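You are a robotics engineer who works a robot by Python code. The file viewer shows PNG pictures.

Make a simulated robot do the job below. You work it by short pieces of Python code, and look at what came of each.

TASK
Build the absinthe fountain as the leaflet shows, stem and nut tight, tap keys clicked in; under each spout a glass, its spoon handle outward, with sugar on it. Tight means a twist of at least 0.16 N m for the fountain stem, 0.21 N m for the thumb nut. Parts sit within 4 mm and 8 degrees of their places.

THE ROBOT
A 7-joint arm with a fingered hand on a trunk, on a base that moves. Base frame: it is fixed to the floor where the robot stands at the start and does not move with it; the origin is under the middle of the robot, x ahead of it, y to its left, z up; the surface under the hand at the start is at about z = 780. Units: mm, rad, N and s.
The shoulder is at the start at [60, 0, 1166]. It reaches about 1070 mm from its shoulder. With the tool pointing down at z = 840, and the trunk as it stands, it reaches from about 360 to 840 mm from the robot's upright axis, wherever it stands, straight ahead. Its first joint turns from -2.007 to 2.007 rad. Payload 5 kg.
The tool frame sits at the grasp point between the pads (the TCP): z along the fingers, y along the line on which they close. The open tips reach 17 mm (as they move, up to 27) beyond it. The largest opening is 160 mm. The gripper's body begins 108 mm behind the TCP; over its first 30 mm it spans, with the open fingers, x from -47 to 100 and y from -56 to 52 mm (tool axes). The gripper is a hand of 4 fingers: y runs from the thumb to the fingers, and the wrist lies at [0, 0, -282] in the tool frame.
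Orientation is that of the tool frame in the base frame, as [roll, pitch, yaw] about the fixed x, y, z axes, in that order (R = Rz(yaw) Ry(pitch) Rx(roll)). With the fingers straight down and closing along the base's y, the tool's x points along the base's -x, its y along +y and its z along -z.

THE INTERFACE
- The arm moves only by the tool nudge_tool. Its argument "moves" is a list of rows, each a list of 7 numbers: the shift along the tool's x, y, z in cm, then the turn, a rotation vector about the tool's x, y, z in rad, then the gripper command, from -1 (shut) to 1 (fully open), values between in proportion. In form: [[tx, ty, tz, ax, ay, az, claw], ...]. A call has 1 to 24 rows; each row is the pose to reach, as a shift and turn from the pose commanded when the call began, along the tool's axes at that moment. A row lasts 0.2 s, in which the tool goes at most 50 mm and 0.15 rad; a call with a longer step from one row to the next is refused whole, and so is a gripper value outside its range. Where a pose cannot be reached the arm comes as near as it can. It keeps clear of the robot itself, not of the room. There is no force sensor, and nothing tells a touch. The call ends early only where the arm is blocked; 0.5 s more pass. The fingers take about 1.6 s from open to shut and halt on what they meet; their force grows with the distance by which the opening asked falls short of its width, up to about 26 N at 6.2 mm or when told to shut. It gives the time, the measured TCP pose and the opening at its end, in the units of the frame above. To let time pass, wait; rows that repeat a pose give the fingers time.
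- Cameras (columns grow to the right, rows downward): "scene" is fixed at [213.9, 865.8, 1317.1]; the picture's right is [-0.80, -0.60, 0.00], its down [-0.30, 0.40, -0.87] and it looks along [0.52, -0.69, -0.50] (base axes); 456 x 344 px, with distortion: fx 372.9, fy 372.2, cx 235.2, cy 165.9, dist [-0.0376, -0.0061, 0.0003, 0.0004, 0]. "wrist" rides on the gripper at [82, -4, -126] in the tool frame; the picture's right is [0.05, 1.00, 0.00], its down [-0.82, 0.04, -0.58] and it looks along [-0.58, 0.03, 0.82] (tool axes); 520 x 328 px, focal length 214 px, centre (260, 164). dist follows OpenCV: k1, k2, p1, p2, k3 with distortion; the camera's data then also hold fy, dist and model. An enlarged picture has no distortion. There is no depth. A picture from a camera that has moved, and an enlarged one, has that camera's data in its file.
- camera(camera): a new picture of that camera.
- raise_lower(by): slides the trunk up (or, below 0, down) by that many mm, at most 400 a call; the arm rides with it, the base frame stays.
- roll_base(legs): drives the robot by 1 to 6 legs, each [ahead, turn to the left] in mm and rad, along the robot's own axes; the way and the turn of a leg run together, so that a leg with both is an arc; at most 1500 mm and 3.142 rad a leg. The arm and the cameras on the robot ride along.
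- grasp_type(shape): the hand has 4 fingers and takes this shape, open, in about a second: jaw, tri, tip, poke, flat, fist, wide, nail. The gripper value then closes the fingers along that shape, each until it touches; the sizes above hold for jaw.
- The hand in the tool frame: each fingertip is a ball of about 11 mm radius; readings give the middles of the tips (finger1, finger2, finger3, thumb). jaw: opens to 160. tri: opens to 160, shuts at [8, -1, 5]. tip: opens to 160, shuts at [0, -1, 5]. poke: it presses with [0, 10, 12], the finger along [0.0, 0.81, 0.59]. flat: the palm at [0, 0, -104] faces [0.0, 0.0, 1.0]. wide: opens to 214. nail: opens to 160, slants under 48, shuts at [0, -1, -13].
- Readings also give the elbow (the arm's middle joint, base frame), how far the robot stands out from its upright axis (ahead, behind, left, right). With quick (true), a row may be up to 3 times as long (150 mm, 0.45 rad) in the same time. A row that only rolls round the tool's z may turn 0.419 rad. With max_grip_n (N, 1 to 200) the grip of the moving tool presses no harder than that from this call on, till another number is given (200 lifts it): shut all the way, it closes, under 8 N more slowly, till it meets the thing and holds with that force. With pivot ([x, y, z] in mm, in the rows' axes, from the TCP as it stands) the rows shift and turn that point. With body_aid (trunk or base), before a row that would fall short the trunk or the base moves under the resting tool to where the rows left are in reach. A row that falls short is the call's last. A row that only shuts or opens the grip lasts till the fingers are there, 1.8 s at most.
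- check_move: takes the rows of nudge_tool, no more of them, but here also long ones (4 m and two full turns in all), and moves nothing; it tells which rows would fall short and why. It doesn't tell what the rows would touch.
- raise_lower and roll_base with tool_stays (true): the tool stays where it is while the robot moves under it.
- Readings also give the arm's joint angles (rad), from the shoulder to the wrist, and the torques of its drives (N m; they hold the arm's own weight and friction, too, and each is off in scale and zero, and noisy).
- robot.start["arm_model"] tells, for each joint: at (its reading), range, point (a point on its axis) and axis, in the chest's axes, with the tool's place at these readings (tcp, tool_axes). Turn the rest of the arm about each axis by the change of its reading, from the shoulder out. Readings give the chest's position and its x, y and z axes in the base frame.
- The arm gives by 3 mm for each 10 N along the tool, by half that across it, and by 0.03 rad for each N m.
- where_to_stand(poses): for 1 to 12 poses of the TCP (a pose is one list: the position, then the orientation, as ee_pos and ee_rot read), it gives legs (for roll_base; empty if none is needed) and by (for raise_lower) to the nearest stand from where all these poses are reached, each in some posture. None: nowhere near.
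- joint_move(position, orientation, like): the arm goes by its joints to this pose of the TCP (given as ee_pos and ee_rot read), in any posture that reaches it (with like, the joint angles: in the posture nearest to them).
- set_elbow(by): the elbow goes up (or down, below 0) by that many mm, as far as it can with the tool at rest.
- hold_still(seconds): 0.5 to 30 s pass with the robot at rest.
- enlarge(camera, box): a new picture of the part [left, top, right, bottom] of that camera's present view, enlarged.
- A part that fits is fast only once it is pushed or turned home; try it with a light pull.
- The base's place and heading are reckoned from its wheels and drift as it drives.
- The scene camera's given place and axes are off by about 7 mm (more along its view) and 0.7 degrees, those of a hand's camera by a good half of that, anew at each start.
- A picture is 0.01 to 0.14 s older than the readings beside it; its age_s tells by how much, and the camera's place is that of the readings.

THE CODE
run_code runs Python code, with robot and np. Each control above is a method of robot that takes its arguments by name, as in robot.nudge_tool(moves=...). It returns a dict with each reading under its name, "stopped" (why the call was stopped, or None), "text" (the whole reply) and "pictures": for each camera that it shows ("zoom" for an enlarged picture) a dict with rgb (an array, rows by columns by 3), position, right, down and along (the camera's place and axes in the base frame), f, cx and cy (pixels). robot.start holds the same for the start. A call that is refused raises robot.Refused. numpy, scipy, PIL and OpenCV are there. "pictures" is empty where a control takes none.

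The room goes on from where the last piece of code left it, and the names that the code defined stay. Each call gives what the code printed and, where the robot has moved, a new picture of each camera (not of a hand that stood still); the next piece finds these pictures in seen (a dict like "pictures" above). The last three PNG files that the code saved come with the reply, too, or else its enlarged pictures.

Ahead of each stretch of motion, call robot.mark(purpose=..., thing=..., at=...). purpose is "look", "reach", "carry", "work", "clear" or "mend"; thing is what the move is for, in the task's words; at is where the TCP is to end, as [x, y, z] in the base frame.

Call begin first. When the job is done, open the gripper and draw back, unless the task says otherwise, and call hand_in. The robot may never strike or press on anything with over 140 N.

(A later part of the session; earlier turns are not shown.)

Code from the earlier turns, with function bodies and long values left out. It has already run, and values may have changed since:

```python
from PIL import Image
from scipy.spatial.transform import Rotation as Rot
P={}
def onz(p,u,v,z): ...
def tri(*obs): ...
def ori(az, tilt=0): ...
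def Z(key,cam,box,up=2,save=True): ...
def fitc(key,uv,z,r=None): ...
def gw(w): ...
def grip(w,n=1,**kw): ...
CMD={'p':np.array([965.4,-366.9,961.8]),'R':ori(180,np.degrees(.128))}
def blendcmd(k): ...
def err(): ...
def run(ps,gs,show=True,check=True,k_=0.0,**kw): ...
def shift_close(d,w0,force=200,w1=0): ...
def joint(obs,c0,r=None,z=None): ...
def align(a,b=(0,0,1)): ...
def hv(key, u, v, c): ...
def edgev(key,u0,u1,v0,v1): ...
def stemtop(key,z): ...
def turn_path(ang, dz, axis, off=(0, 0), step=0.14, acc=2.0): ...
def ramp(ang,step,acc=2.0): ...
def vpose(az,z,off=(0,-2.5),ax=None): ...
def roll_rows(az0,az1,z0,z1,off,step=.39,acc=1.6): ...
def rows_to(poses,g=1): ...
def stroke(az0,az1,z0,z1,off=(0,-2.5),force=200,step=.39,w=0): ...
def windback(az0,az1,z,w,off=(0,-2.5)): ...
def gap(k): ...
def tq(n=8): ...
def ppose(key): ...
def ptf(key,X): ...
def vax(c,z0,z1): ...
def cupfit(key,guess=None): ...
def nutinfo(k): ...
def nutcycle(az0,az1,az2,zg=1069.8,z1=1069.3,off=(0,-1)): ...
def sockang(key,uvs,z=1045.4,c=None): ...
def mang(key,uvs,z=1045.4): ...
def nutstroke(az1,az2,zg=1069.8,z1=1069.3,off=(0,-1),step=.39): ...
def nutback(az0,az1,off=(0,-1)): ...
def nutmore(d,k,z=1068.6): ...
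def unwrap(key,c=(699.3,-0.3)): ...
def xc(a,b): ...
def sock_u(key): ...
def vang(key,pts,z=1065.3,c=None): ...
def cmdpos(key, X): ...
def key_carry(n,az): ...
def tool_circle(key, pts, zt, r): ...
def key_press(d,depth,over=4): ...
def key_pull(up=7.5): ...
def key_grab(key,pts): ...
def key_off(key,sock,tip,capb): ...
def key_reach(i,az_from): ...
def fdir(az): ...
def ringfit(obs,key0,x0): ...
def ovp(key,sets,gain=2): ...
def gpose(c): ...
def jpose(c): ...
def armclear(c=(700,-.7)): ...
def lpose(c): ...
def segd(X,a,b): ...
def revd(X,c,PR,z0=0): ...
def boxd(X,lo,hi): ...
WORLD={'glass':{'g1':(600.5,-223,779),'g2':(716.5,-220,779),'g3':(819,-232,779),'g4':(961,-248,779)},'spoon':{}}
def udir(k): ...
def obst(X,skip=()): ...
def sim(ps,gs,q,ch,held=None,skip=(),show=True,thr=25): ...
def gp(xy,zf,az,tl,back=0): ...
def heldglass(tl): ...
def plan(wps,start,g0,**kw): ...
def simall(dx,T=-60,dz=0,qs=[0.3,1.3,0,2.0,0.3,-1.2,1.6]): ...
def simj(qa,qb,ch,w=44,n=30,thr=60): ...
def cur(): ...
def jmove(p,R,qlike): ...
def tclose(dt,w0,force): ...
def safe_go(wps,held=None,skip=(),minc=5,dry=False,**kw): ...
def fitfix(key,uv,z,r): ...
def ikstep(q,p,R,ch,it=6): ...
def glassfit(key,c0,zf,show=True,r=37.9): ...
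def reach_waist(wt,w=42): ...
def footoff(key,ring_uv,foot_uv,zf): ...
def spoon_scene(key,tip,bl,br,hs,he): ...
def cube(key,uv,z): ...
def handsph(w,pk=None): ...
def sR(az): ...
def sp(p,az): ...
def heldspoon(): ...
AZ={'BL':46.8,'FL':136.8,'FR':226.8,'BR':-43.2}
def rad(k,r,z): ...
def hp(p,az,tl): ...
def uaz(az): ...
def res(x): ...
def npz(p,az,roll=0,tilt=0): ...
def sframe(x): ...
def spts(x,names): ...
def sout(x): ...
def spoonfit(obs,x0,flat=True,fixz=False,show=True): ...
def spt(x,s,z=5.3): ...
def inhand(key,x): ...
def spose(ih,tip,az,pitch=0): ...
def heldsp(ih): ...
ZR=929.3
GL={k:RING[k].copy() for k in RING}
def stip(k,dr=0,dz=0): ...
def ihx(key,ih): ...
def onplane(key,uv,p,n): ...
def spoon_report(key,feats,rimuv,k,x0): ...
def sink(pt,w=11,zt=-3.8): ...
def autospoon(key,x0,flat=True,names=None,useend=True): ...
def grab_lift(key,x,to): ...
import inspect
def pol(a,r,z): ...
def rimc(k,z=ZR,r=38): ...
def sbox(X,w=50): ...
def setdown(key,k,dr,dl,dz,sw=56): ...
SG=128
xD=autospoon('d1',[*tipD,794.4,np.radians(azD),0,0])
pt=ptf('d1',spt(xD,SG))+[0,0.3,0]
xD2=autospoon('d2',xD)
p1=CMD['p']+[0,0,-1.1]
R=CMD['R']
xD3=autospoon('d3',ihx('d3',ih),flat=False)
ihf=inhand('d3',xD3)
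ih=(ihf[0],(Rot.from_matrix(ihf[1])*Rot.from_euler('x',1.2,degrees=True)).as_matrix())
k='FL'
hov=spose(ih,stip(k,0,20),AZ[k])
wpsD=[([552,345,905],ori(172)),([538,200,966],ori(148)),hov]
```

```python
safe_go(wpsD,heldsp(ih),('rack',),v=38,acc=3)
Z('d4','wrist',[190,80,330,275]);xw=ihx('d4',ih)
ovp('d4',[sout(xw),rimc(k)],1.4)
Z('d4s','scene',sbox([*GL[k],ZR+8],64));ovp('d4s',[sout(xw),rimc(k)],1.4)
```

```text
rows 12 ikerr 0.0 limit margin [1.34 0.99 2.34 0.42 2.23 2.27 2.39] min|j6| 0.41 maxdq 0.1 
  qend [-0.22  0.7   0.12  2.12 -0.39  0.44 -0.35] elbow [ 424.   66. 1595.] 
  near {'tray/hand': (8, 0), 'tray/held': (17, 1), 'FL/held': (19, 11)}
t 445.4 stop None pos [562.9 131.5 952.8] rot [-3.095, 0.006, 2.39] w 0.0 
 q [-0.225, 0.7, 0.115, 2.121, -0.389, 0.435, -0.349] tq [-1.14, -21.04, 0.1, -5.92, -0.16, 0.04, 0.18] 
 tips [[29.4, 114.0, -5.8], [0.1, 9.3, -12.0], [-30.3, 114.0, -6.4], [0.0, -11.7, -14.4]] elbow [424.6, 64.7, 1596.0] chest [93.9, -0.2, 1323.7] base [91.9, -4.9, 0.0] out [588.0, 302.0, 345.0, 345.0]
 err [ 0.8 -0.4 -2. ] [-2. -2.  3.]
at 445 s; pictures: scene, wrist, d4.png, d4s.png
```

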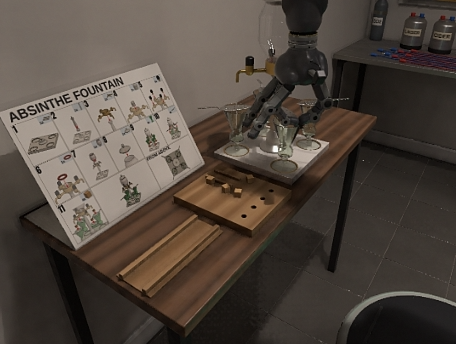

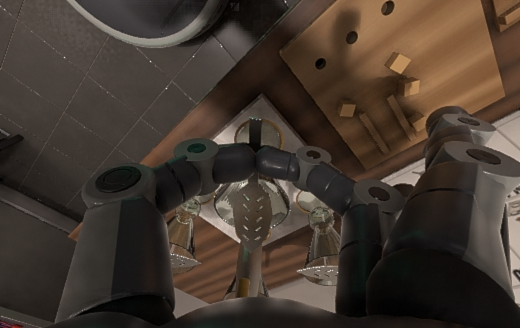

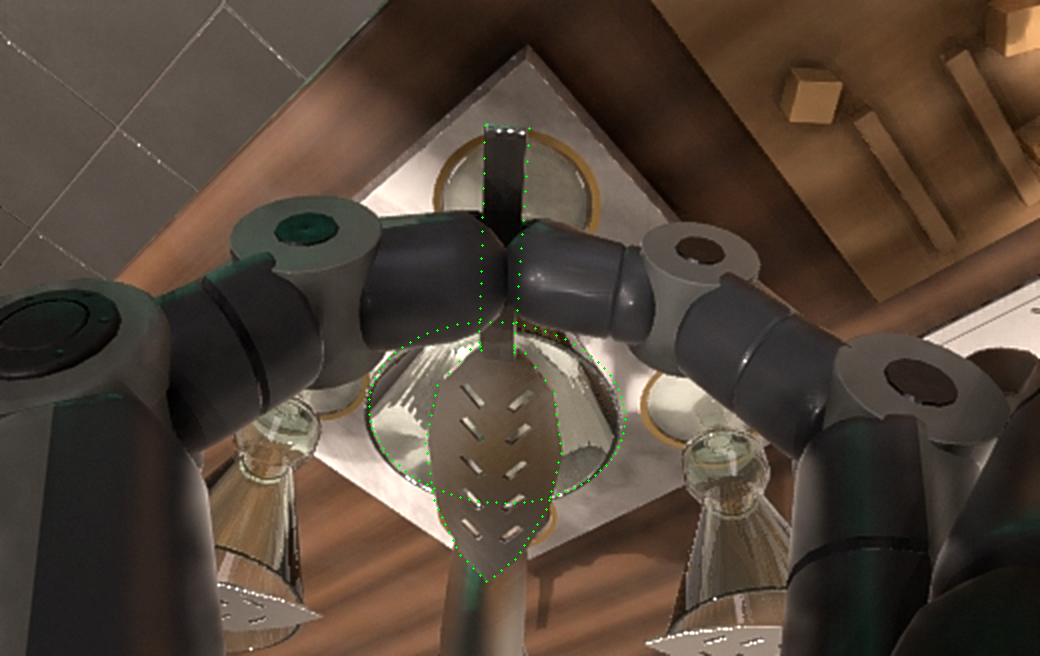

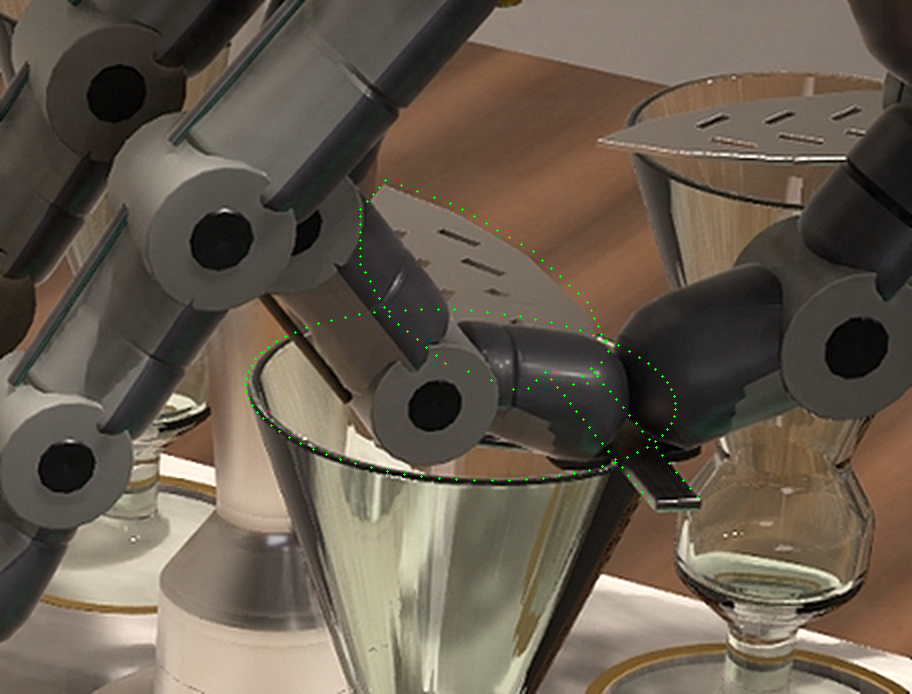

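```python
u=np.r_[uaz(AZ[k]),0];n=np.array([-u[1],u[0],0])
c=fitfix('d4',[(367,410),(622,420),(425,492),(560,496),(420,338),(580,345)],ZR,38);print(c,GL[k],xw[:3],np.degrees(xw[3:]))
d=spt(xw,47.75,0)-c[:3];print('wrist radial',d@u,'lateral',d@n,'dz',d[2])
print('scene tip',onplane('d4s',(385,186),xw[:3],u),'end',onplane('d4s',(678,502),spt(xw,154.7,6.1),u),spt(xw,154.7,6.1))
Z('sg0','wrist',[325,35,440,145]);Z('sg0s','scene',[198,168,258,204]);
```

```text
[620.293  74.129 929.3    38.   ] [620.1  75.3] [656.494  41.662 950.328] [136.937   0.2     0.123]
wrist radial -0.8647895978660015 lateral -1.000140367543111 dz 20.860876942711684
scene tip [656.447  41.612 949.188] end [542.889 146.703 955.338] [543.463 147.315 955.887]
at 445 s; pictures: sg0.png, sg0s.png
```

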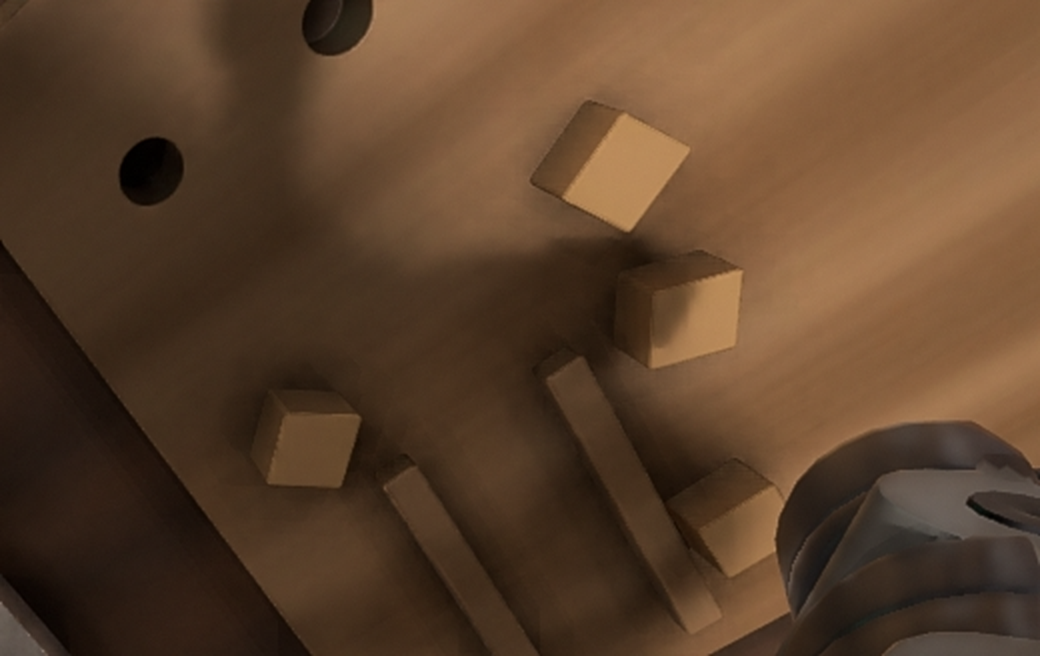

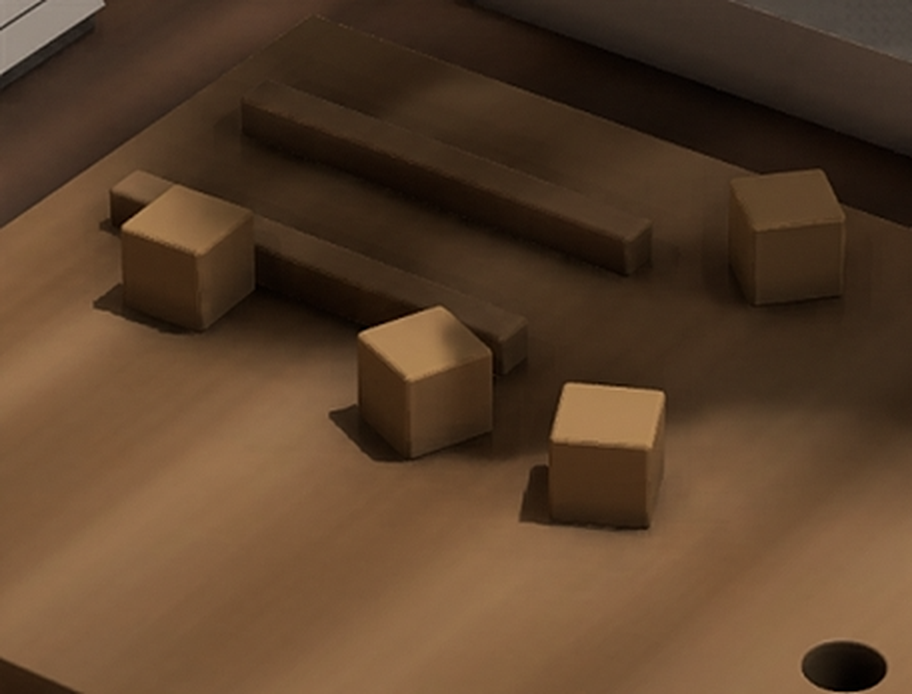

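```python
xw=setdown('d5',k,0.8,0.9,20.7,sw=64)
Z('d5z','wrist',[215,170,290,262]);ovp('d5z',[sout(xw)],1.5)
```

```text
t 446.6 stop None pos [562.4 132.3 933.9] rot [-3.094, 0.007, 2.389] w 0.0 
 q [-0.246, 0.745, 0.096, 2.114, -0.389, 0.387, -0.321] tq [-0.59, -21.22, 0.85, -5.45, 0.01, -0.01, 0.12] 
 tips [[29.4, 114.0, -5.8], [-0.5, 9.1, -10.2], [-30.3, 114.0, -6.4], [0.0, -11.7, -14.4]] elbow [435.3, 74.1, 1579.3] chest [93.5, -0.3, 1323.8] base [91.9, -4.9, 0.0] out [585.0, 302.0, 345.0, 345.0]
 err [ 1.5  0.5 -0.2] [-3. -2.  2.]
[652.809  43.075 930.981   2.392   0.005   0.001]
at 447 s; pictures: scene, wrist, d5.png, d5s.png, d5z.png
```

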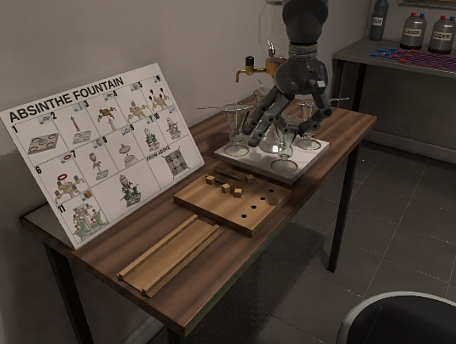

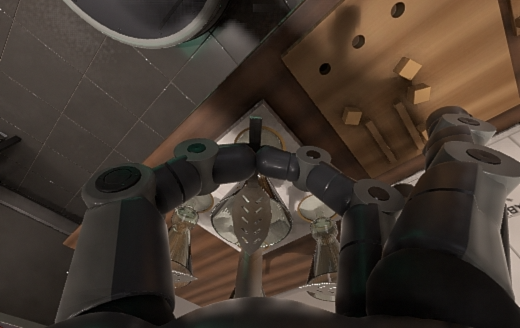

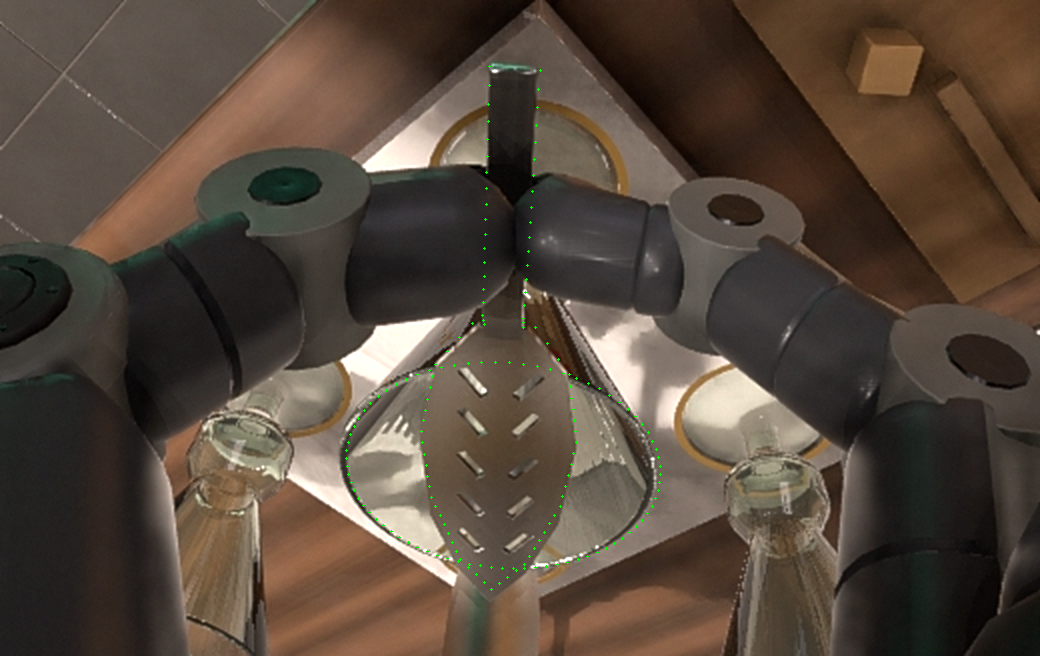

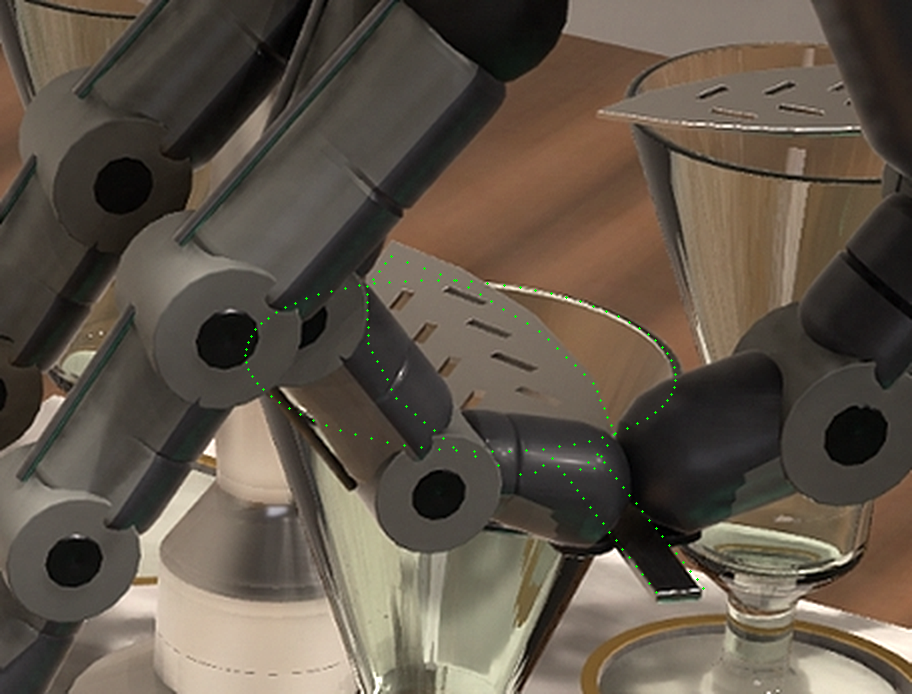

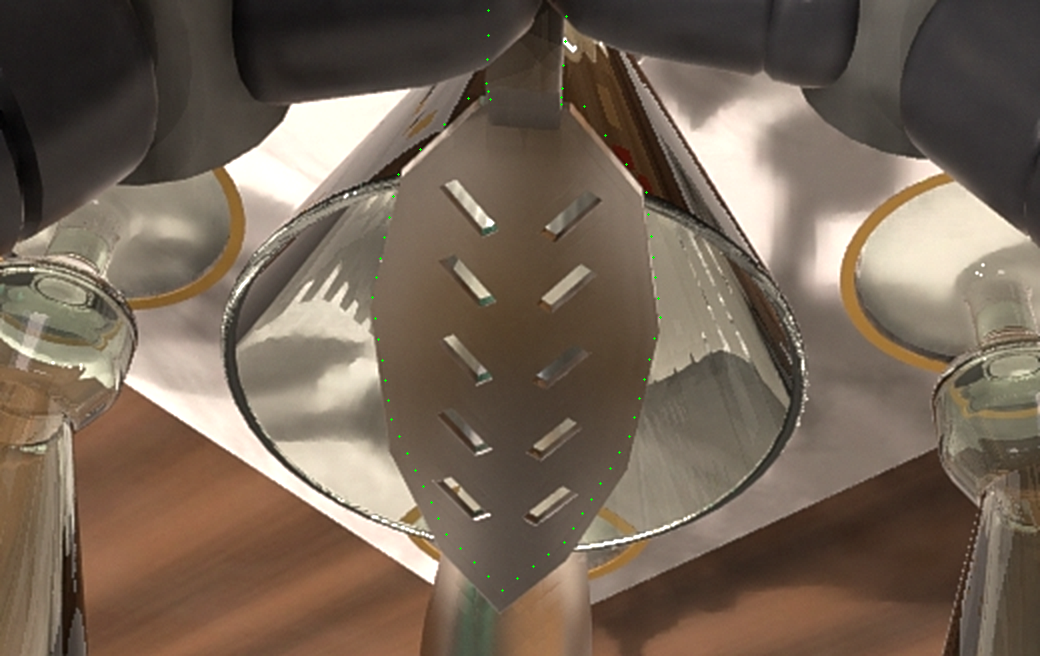

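```python
rp=[(221,345),(806,375),(300,480),(400,528),(640,545),(740,495),(300,213),(390,177),(700,218),(770,275)]
c=fitfix('d5z',rp,ZR,38);print(c,fitc('d5z',rp,ZR))
d=spt(xw,47.75,0)-c[:3];print('wrist radial',d@u,'lateral',d@n,'dz',d[2])
for z in(ZR+1.6,ZR+3.5): print(z,(onz('d5z',499,612,z)-c[:3])@np.c_[u,n])
print((onz('d5z',526,127,ZR+1.6)-c[:3])@np.c_[u,n])
```

```text
[618.717  74.832 929.3    38.   ] [619.107  74.431 929.3    38.569]
wrist radial 1.1578123528304176 lateral 0.029027845880801432 dz 1.4563228698117427
930.9 [-52.528   0.194]
932.8 [-49.353   0.123]
[45.53   0.087]
at 447 s; pictures: none, as the robot has not moved
```

```python
robot.mark(purpose='clear',thing='spoon',at=CMD['p'].tolist())
grip(14,n=2)
Z('d6','wrist',[195,100,320,270]);Z('d6s','scene',sbox([*GL[k],ZR+2],64))
x8=autospoon('d6',ihx('d6',ih),flat=True)
ovp('d6',[sout(x8),rimc(k)],1.4)
Z('sg1','wrist',[330,40,445,145]);
```

```text
t 448.3 stop None pos [562.5 132.4 933.7] rot [-3.094, 0.007, 2.389] w 13.3 
 q [-0.244, 0.747, 0.098, 2.114, -0.389, 0.387, -0.321] tq [-0.79, -21.81, 0.24, -5.35, 0.06, -0.1, 0.14] 
 tips [[29.9, 123.9, -14.6], [0.1, 16.6, -10.7], [-30.2, 122.0, -12.2], [-0.7, -20.1, -13.6]] elbow [435.3, 74.1, 1579.3] chest [93.6, -0.2, 1323.7] base [91.9, -4.9, 0.0] out [591.0, 302.0, 345.0, 345.0]
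tip [642.9  55.3 945.2] az,pitch,roll [138.8   0.2   0. ] rms 4.6 max 7.6
 n 11 pinch in tool [ 14.654  -4.004 -15.813]
at 448 s; pictures: scene, wrist, d6s.png, d6.png, sg1.png
```

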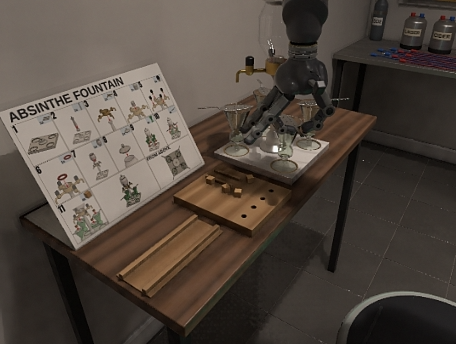

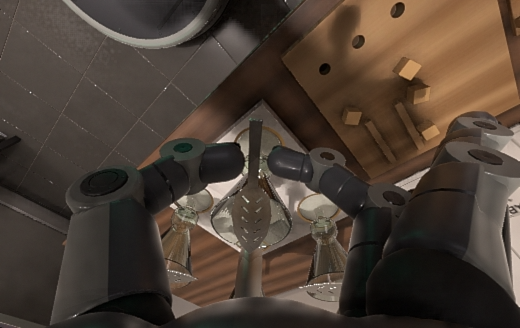

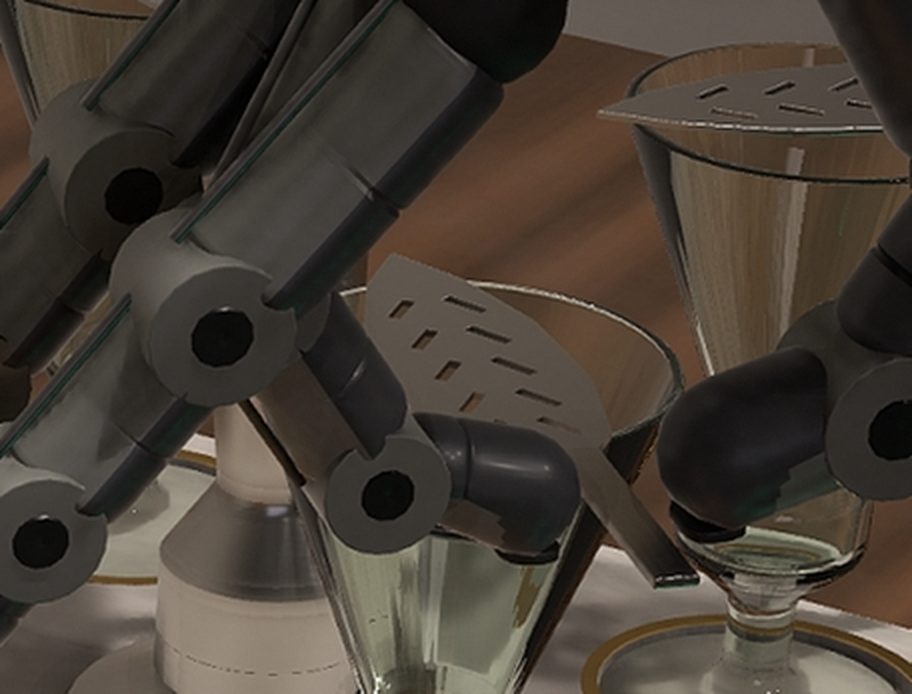

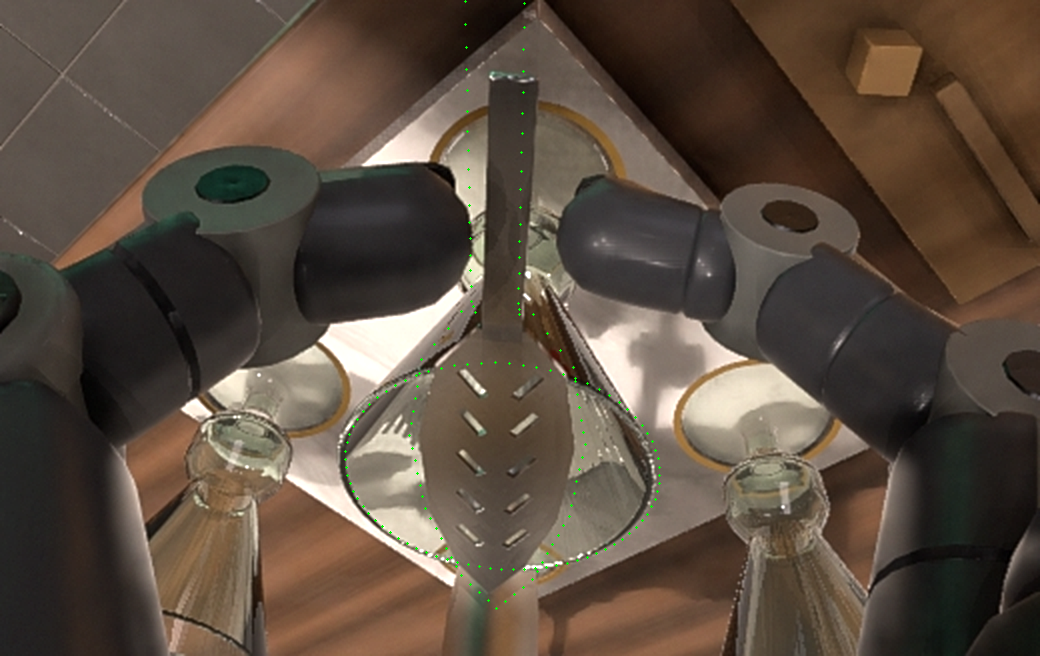

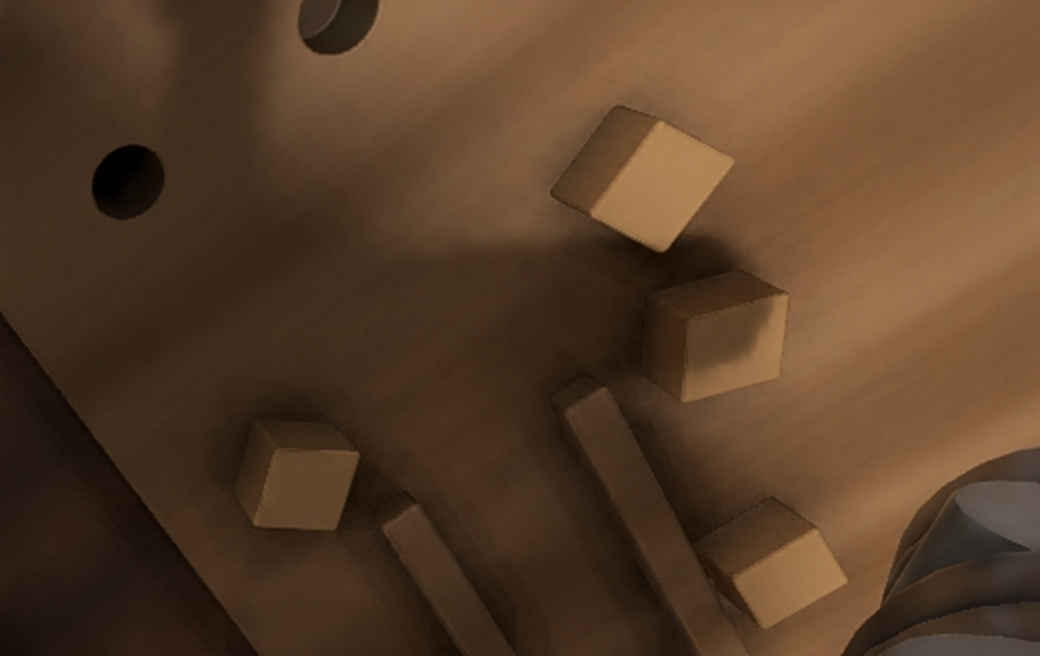

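```python
feats={'tip':(490,596),'end':(514,76),'l1':(472,382),'r1':(527,388),'l3':(471,462),'r3':(521,466),'l5':(469,535),'r5':(516,538)}
rimuv=[(339,460),(656,470),(400,542),(440,561),(570,563),(620,535),(400,375),(600,393)]
xr=spoon_report('d6',feats,rimuv,'FL',ihx('d6',ih))
WORLD['spoon']['FL']=(stip('FL'),np.r_[stip('FL')[:2]+154*uaz(AZ['FL']),935.9])
ZT=816.8
W={'a':[(275,448),(360,453),(336,530),(253,526)],'b':[(660,120),(735,159),(664,253),(590,214)],'c':[(688,318),(790,294),(779,378),(682,402)],'d':[(731,575),(816,528),(848,581),(764,628)]}
S={'a':[(730,178),(822,169),(846,220),(753,230)],'b':[(565,382),(666,389),(652,448),(549,441)],'c':[(358,335),(441,305),(492,349),(409,381)],'d':[(121,229),(176,184),(253,210),(198,255)]}
for nm in 'abcd':
    print(nm);cube('sg1',W[nm],ZT);cube('sg0s',S[nm],ZT)
    print('  tri',tri(('sg1',*np.mean(W[nm],0)),('sg0s',*np.mean(S[nm],0))))
for uv in [(110,190),(137,170),(498,343),(526,320),(242,100),(268,80),(626,242),(651,220)]: print('rail',onz('sg0s',*uv,808.3))
print('cube b bottom',onz('sg0s',648,528,801.3),onz('sg0s',550,520,801.3),'rail bottom',onz('sg0s',500,377,801.3),onz('sg0s',628,276,801.3))
```

```text
tip [653.3  42.3 931.6] az,pitch,roll [136.9   0.2   0. ] rms 0.7 max 1.8
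 s 0 radial -0.1 lateral -0.1
 s 47.75 radial -0.1 lateral -0.0
 s 62 radial -0.1 lateral 0.0
 s 77 radial -0.1 lateral 0.1
 s 154.7 radial -0.1 lateral 0.3
az error 0.1 rim [618.312  74.897 929.978  37.8  ] handle in tool [-1.656 -1.822 -2.204]
a
[646.9 198.9 816.8] sides [15.8 15.6 15.9 15.8] yaw -41.6
[646.8 199.6 816.8] sides [15.5 16.1 15.5 16.3] yaw -42.2
  tri (array([647.1, 199. , 816.3]), [0.1, 0.1])
b
[633.7 267.6 816.8] sides [15.2 15.7 15.7 15.4] yaw 28.6
[633.7 267.9 816.8] sides [15.7 16.3 15.8 16.4] yaw 28.7
  tri (array([633.7, 267.7, 816.6]), [0.1, 0.1])
c
[668.5 268.3 816.8] sides [15.9 15.2 15.6 15.7] yaw -22.5
[668.5 268.6 816.8] sides [15.5 15.  15.7 15.3] yaw -19.9
  tri (array([668.6, 268.5, 816.6]), [0.0, 0.0])
d
[721.3 262.6 816.8] sides [15.2 15.6 15.4 16.1] yaw 4.1
[721.4 262.9 816.8] sides [16.  15.2 15.9 15. ] yaw 5.4
  tri (array([721.5, 262.8, 816.6]), [0.1, 0.1])
rail [746.36  253.165 808.3  ]
rail [746.838 245.619 808.3  ]
rail [666.956 251.635 808.3  ]
rail [667.363 243.596 808.3  ]
rail [747.117 217.429 808.3  ]
rail [747.75  209.567 808.3  ]
rail [668.12 215.05 808.3 ]
rail [668.764 207.082 808.3  ]
cube b bottom [623.904 270.704 801.3  ] [637.258 277.976 801.3  ] rail bottom [667.152 250.85  801.3  ] [668.145 214.327 801.3  ]
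at 448 s; pictures: none, as the robot has not moved
```

```python
for kk,p in P.items():
    t=p.get('tips')
    if t is None: continue
    w=t[1][1]-t[3][1]-22
    if w<32 and t[1][2]>-3: print(kk,p['cam'],round(p['f']),'w',round(w,1),t[1],t[3],t[0],'pos',np.round(p['pose'][0]),'zdir',p['pose'][1][:,2].round(2),'y',p['pose'][1][:,1].round(2))
```

```text
s61 scene 5402 w 18.1 [ 0.3 17.8  5.8] [ -0.3 -22.3   3.9] [30.3 94.2  4.5] pos [ 757.  -54. 1066.] zdir [ 0. -0. -1.] y [0.71 0.71 0.  ]
w61 wrist 1474 w 18.1 [ 0.3 17.8  5.8] [ -0.3 -22.3   3.9] [30.3 94.2  4.5] pos [ 757.  -54. 1066.] zdir [ 0. -0. -1.] y [0.71 0.71 0.  ]
w63 wrist 1751 w 18.2 [-0.6 19.1  6.2] [  0.4 -21.1   4.4] [ 30.1 108.3  -1.6] pos [583. 241. 821.] zdir [ 0.01 -0.   -1.  ] y [-0.97  0.26 -0.01]
w64 wrist 1474 w 17.0 [ 0.3 17.9  5.8] [  0.4 -21.1   4.4] [29.7 99.1  3.3] pos [ 755.   56. 1092.] zdir [ 0.  0. -1.] y [-0.  1.  0.]
s64 scene 5412 w 17.0 [ 0.3 17.9  5.8] [  0.4 -21.1   4.4] [29.7 99.1  3.3] pos [ 755.   56. 1092.] zdir [ 0.  0. -1.] y [-0.  1.  0.]
s65 scene 5412 w 16.7 [ 0.3 17.9  5.8] [  0.7 -20.8   3.3] [29.7 95.4  5. ] pos [ 754.   56. 1065.] zdir [ 0.01  0.   -1.  ] y [-0.  1.  0.]
s66 scene 5412 w 18.7 [ 0.5 19.3  6.6] [ -0.6 -21.4   4.5] [29.8 93.9  5.1] pos [ 752.   55. 1066.] zdir [ 0.  0. -1.] y [-0.  1.  0.]
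w66 wrist 1474 w 18.7 [ 0.5 19.3  6.6] [ -0.6 -21.4   4.5] [29.8 93.9  5.1] pos [ 752.   55. 1066.] zdir [ 0.  0. -1.] y [-0.  1.  0.]
w68 wrist 1751 w 16.8 [ 0.4 17.7  6.1] [ -0.3 -21.1   3.7] [ 30.1 113.3  -6. ] pos [582. 281. 822.] zdir [ 0.  0. -1.] y [-0.97  0.26 -0.  ]
w69 wrist 1474 w 16.8 [ 0.4 17.7  6.1] [ -0.3 -21.1   3.7] [29.9 99.1  2.5] pos [ 646.  -59. 1092.] zdir [ 0.  0. -1.] y [-0.87  0.5  -0.  ]
s69 scene 5393 w 16.8 [ 0.4 17.7  6.1] [ -0.3 -21.1   3.7] [29.9 99.1  2.5] pos [ 646.  -59. 1092.] zdir [ 0.  0. -1.] y [-0.87  0.5  -0.  ]
s70 scene 5393 w 15.9 [ 0.1 18.1  4.8] [  0.4 -19.8   1.8] [29.4 95.5  5.4] pos [ 647.  -57. 1064.] zdir [ 0.01 -0.   -1.  ] y [-0.87  0.5  -0.01]
s71 scene 5393 w 18.2 [-0.2 18.   6.7] [ -0.3 -22.2   4.4] [29.4 95.5  5.4] pos [ 645.  -58. 1067.] zdir [ 0.01  0.   -1.  ] y [-0.87  0.5  -0.  ]
w71 wrist 1474 w 18.2 [-0.2 18.   6.7] [ -0.3 -22.2   4.4] [29.4 95.5  5.4] pos [ 645.  -58. 1067.] zdir [ 0.01  0.   -1.  ] y [-0.87  0.5  -0.  ]
w73 wrist 1474 w 16.0 [ 0.1 18.4  5.7] [  0.1 -19.6   4.3] [30.1 96.4  4. ] pos [ 644.   54. 1094.] zdir [ 0.  0. -1.] y [-0.09  1.    0.  ]
s73 scene 5412 w 16.0 [ 0.1 18.4  5.7] [  0.1 -19.6   4.3] [30.1 96.4  4. ] pos [ 644.   54. 1094.] zdir [ 0.  0. -1.] y [-0.09  1.    0.  ]
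s74 scene 5412 w 16.3 [-0.9 18.9  5.6] [  0.1 -19.4   2.8] [30.  95.4  4.4] pos [ 643.   51. 1066.] zdir [ 0.01  0.   -1.  ] y [-0.09  1.    0.  ]
s75 scene 5412 w 18.5 [ 0.  20.4  6. ] [  0.1 -20.1   3.7] [30.4 94.8  5.2] pos [ 644.   52. 1066.] zdir [ 0.01  0.   -1.  ] y [-0.09  1.    0.  ]
w75 wrist 1474 w 18.5 [ 0.  20.4  6. ] [  0.1 -20.1   3.7] [30.4 94.8  5.2] pos [ 644.   52. 1066.] zdir [ 0.01  0.   -1.  ] y [-0.09  1.    0.  ]
kp1 wrist 934 w 18.5 [ 0.  20.4  6. ] [  0.1 -20.1   3.7] [30.4 94.8  5.2] pos [ 644.   52. 1067.] zdir [ 0.01 -0.   -1.  ] y [-0.09  1.   -0.  ]
kp1s scene 2573 w 18.5 [ 0.  20.4  6. ] [  0.1 -20.1   3.7] [30.4 94.8  5.2] pos [ 644.   52. 1067.] zdir [ 0.01 -0.   -1.  ] y [-0.09  1.   -0.  ]
gs0 scene 4467 w 18.5 [ 0.  20.4  6. ] [  0.1 -20.1   3.7] [30.4 94.8  5.2] pos [ 644.   52. 1067.] zdir [ 0.01 -0.   -1.  ] y [-0.09  1.   -0.  ]
gw0 wrist 2155 w 18.5 [ 0.  20.4  6. ] [  0.1 -20.1   3.7] [30.4 94.8  5.2] pos [ 644.   52. 1067.] zdir [ 0.01 -0.   -1.  ] y [-0.09  1.   -0.  ]
lf6 scene 2317 w 18.5 [ 0.  20.4  6. ] [  0.1 -20.1   3.7] [30.4 94.8  5.2] pos [ 644.   52. 1067.] zdir [ 0.01 -0.   -1.  ] y [-0.09  1.   -0.  ]
l4 wrist 824 w 16.4 [ 0.2 15.6  5.6] [  0.  -22.8   4. ] [ 30.2 120.3 -11.1] pos [954.   9. 830.] zdir [ 0. -0. -1.] y [-0.11  0.99 -0.  ]
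l5 wrist 824 w 14.5 [-0.3 14.6  5.1] [  0.  -21.9   2.7] [29.1 98.5  2.5] pos [954.   9. 890.] zdir [ 0. -0. -1.] y [-0.11  0.99 -0.  ]
l5s scene 4457 w 14.5 [-0.3 14.6  5.1] [  0.  -21.9   2.7] [29.1 98.5  2.5] pos [954.   9. 890.] zdir [ 0. -0. -1.] y [-0.11  0.99 -0.  ]
l6 wrist 966 w 14.5 [-0.3 14.6  5.1] [  0.  -21.9   2.7] [30.2 95.   4.8] pos [ 699.    2. 1279.] zdir [ 0. -0. -1.] y [-0.11  0.99 -0.  ]
l6s scene 4424 w 14.5 [-0.3 14.6  5.1] [  0.  -21.9   2.7] [30.2 95.   4.8] pos [ 699.    2. 1279.] zdir [ 0. -0. -1.] y [-0.11  0.99 -0.  ]
l7 wrist 1850 w 14.5 [-0.3 14.6  5.1] [  0.  -21.9   2.7] [30.2 95.   4.8] pos [ 699.    2. 1279.] zdir [ 0. -0. -1.] y [-0.11  0.99 -0.  ]
l8 wrist 966 w 14.5 [-0.3 14.6  5.1] [  0.  -21.9   2.7] [30.2 95.   4.8] pos [ 701.    2. 1250.] zdir [ 0. -0. -1.] y [-0.11  0.99 -0.  ]
l8s scene 4424 w 14.5 [-0.3 14.6  5.1] [  0.  -21.9   2.7] [30.2 95.   4.8] pos [ 701.    2. 1250.] zdir [ 0. -0. -1.] y [-0.11  0.99 -0.  ]
l9s scene 4424 w 14.5 [-0.3 14.6  5.1] [  0.  -21.9   2.7] [30.2 95.   4.8] pos [ 701.    3. 1244.] zdir [ 0. -0. -1.] y [-0.11  0.99 -0.  ]
a5 wrist 539 w 25.1 [ 0.2 20.8  5.5] [  0.  -26.3   2.5] [ 30.7 111.1  -3.3] pos [ 601. -224.  848.] zdir [ 0.83  0.   -0.56] y [ 0.01 -1.   -0.  ]
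a5s scene 3349 w 25.1 [ 0.2 20.8  5.5] [  0.  -26.3   2.5] [ 30.7 111.1  -3.3] pos [ 601. -224.  848.] zdir [ 0.83  0.   -0.56] y [ 0.01 -1.   -0.  ]
a6 wrist 539 w 24.5 [ 0.1 21.5  6. ] [ -0.6 -25.    3.8] [29.7 97.5  3.3] pos [ 601. -226.  887.] zdir [ 0.83  0.   -0.56] y [ 0. -1. -0.]
a6s scene 3346 w 24.5 [ 0.1 21.5  6. ] [ -0.6 -25.    3.8] [29.7 97.5  3.3] pos [ 601. -226.  887.] zdir [ 0.83  0.   -0.56] y [ 0. -1. -0.]
a7 wrist 539 w 23.0 [ 0.7 20.   4.9] [ -0.6 -25.    3.8] [29.9 95.1  5.3] pos [775.  83. 877.] zdir [ 0.09 -0.83 -0.56] y [-0.99 -0.1  -0.  ]
a7f wrist 1556 w 23.0 [ 0.7 20.   4.9] [ -0.6 -25.    3.8] [29.9 95.1  5.3] pos [775.  83. 877.] zdir [ 0.09 -0.83 -0.56] y [-0.99 -0.1  -0.  ]
a7s scene 6983 w 23.0 [ 0.7 20.   4.9] [ -0.6 -25.    3.8] [29.9 95.1  5.3] pos [775.  83. 877.] zdir [ 0.09 -0.83 -0.56] y [-0.99 -0.1  -0.  ]
a8f wrist 1556 w 23.0 [ 0.7 20.   4.9] [ -0.6 -25.    3.8] [29.9 95.1  5.3] pos [775.  80. 871.] zdir [ 0.09 -0.82 -0.56] y [-0.99 -0.1  -0.  ]
a8s scene 6983 w 23.0 [ 0.7 20.   4.9] [ -0.6 -25.    3.8] [29.9 95.1  5.3] pos [775.  80. 871.] zdir [ 0.09 -0.82 -0.56] y [-0.99 -0.1  -0.  ]
a9f wrist 1556 w 23.0 [ 0.7 20.   4.9] [ -0.6 -25.    3.8] [29.9 95.1  5.3] pos [775.  79. 864.] zdir [ 0.09 -0.83 -0.56] y [-0.99 -0.1  -0.  ]
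a9s scene 6983 w 23.0 [ 0.7 20.   4.9] [ -0.6 -25.    3.8] [29.9 95.1  5.3] pos [775.  79. 864.] zdir [ 0.09 -0.83 -0.56] y [-0.99 -0.1  -0.  ]
b3 wrist 539 w 25.4 [ 0.6 22.1  6.2] [ -0.1 -25.3   4.6] [ 30.5 109.4  -3. ] pos [ 714. -220.  848.] zdir [ 0.82 -0.14 -0.56] y [-0.17 -0.98  0.  ]
b4 wrist 539 w 23.1 [ 0.1 21.   6.3] [ -0.1 -24.1   3.5] [29.8 98.2  3.8] pos [617.  77. 876.] zdir [ 0.6  -0.57 -0.56] y [-0.68 -0.73  0.  ]
b4f wrist 1556 w 23.1 [ 0.1 21.   6.3] [ -0.1 -24.1   3.5] [29.8 98.2  3.8] pos [617.  77. 876.] zdir [ 0.6  -0.57 -0.56] y [-0.68 -0.73  0.  ]
b4s scene 6983 w 23.1 [ 0.1 21.   6.3] [ -0.1 -24.1   3.5] [29.8 98.2  3.8] pos [617.  77. 876.] zdir [ 0.6  -0.57 -0.56] y [-0.68 -0.73  0.  ]
b5f wrist 1556 w 23.1 [ 0.1 21.   6.3] [ -0.1 -24.1   3.5] [29.8 98.2  3.8] pos [617.  75. 865.] zdir [ 0.61 -0.56 -0.56] y [-0.68 -0.73  0.  ]
b5s scene 6983 w 23.1 [ 0.1 21.   6.3] [ -0.1 -24.1   3.5] [29.8 98.2  3.8] pos [617.  75. 865.] zdir [ 0.61 -0.56 -0.56] y [-0.68 -0.73  0.  ]
c4f wrist 1556 w 24.8 [-0.3 21.7  6. ] [  0.6 -25.1   3.3] [29.9 94.9  4.3] pos [780. -82. 874.] zdir [ 0.59  0.58 -0.56] y [ 0.7  -0.71  0.  ]
c5f wrist 1556 w 24.8 [-0.3 21.7  6. ] [  0.6 -25.1   3.3] [29.9 94.9  4.3] pos [781. -77. 867.] zdir [ 0.59  0.58 -0.56] y [ 0.7  -0.71  0.  ]
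d4f wrist 1556 w 22.8 [ 0.1 20.8  6.5] [ -0.2 -24.    4.1] [29.4 95.5  4. ] pos [624. -85. 878.] zdir [ 0.59  0.58 -0.56] y [ 0.71 -0.71  0.  ]
d5f wrist 1556 w 22.8 [ 0.1 20.8  6.5] [ -0.2 -24.    4.1] [29.4 95.5  4. ] pos [626. -81. 864.] zdir [ 0.59  0.58 -0.56] y [ 0.71 -0.71  0.  ]
s4 wrist 1038 w 26.0 [-0.3 22.9  6.5] [  0.4 -25.1   3.8] [ 30.1 124.9 -14.3] pos [565. 557. 894.] zdir [ 0.14  0.07 -0.99] y [-0.05  1.    0.07]
s5s scene 4199 w 21.5 [-0.2 20.1  6.2] [ -0.7 -23.4   3.6] [ 30.5 125.2 -14.6] pos [576. 560. 805.] zdir [ 0.14  0.07 -0.99] y [-0.04  1.    0.07]
at 448 s; pictures: none, as the robot has not moved
```

```python
for kk in ('l5s','s5s','s69'):
    Image.fromarray(np.clip(P[kk]['rgb']*1.7,0,255).astype(np.uint8)).save('old_'+kk+'.png')
```

```text
at 448 s; pictures: old_l5s.png, old_s5s.png, old_s69.png
```

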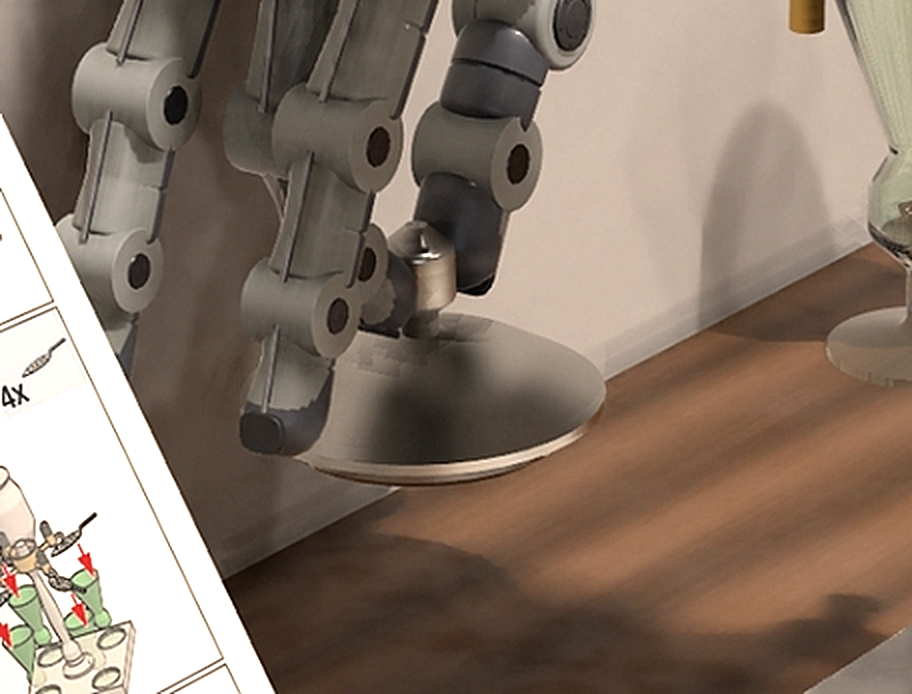

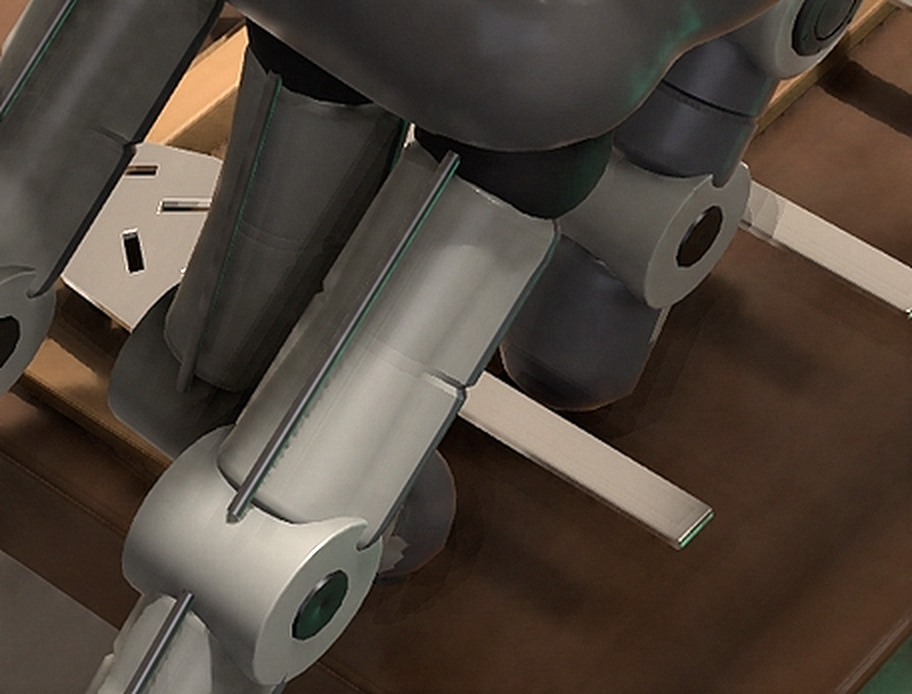

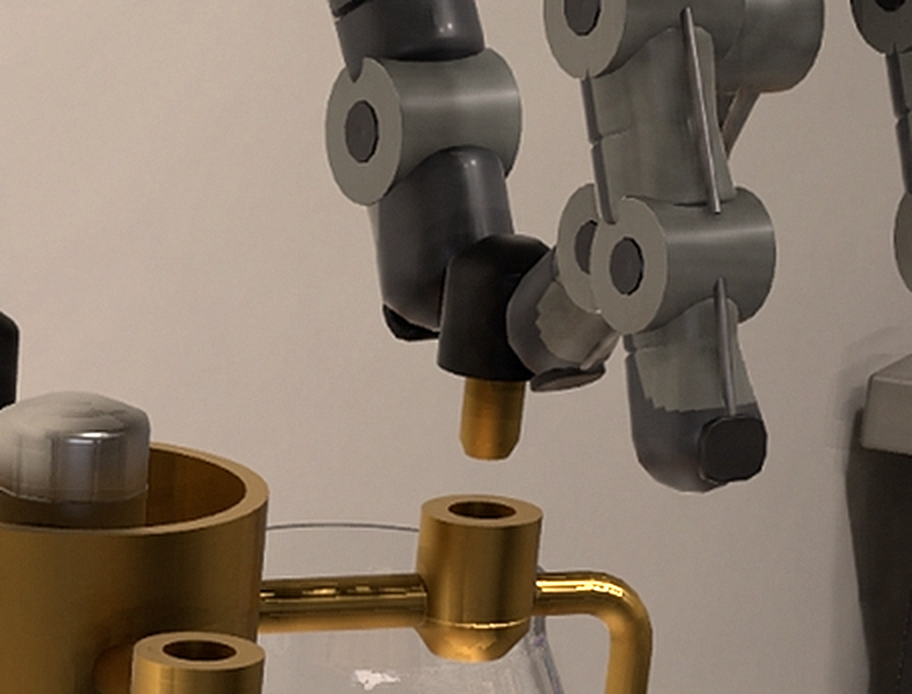

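```python
import dis
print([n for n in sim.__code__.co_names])
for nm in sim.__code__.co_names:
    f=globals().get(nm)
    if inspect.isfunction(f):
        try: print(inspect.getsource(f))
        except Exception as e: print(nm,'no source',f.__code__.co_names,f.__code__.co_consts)
Image.fromarray(np.clip(P['w69']['rgb']*1.5,0,255).astype(np.uint8)).save('old_w69.png')
Z('lf','scene',[0,55,215,255]);
```

```text
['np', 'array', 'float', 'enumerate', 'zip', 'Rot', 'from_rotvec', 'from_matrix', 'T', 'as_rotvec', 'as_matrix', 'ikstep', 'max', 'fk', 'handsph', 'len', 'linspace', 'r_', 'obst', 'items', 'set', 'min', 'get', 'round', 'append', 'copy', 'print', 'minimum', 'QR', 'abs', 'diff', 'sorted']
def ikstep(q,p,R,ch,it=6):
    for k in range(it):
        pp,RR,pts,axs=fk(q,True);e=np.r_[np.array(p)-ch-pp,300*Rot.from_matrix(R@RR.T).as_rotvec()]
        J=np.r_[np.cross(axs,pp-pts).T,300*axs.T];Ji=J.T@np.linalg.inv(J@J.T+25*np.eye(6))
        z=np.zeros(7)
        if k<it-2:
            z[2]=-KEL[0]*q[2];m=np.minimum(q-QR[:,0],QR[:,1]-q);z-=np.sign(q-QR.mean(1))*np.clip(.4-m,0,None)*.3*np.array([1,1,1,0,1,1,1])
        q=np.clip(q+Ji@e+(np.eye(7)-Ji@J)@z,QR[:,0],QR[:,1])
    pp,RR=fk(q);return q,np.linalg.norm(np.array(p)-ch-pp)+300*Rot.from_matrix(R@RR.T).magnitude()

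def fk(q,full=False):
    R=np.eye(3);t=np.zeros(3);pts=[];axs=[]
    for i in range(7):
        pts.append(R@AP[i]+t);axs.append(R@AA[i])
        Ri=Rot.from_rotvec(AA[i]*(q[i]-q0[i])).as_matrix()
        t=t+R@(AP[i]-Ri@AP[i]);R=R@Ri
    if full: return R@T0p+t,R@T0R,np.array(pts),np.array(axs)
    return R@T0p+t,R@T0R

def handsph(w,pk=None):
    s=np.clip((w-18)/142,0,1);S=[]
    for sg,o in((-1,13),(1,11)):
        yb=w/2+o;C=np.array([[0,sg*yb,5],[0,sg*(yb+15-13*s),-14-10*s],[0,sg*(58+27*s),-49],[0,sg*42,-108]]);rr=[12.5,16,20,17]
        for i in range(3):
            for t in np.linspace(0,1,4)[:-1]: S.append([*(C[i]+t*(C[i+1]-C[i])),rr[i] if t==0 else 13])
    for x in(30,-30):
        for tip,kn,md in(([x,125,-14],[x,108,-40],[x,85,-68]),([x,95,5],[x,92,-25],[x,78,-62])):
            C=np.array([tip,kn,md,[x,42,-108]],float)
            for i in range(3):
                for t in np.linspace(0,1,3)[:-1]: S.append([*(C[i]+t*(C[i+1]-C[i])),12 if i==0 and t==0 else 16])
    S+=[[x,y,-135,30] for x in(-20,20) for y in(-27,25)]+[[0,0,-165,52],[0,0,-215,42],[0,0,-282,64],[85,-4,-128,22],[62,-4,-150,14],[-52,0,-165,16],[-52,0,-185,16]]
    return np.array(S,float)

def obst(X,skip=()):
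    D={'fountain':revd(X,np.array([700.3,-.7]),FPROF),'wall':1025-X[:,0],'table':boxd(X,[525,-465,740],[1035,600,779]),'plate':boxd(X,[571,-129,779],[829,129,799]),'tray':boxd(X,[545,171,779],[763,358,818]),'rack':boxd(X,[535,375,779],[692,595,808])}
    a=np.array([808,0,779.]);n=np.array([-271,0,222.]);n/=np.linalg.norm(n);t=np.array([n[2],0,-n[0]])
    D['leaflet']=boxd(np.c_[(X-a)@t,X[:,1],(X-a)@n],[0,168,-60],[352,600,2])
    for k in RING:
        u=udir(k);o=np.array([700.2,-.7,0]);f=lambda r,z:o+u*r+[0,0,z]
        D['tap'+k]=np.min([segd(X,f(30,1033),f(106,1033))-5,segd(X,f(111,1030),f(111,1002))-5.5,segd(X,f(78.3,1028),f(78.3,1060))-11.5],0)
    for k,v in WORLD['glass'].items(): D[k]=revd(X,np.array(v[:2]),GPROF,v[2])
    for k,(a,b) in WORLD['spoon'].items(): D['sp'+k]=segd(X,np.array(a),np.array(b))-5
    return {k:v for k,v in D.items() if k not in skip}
at 448 s; pictures: old_w69.png, lf.png
```

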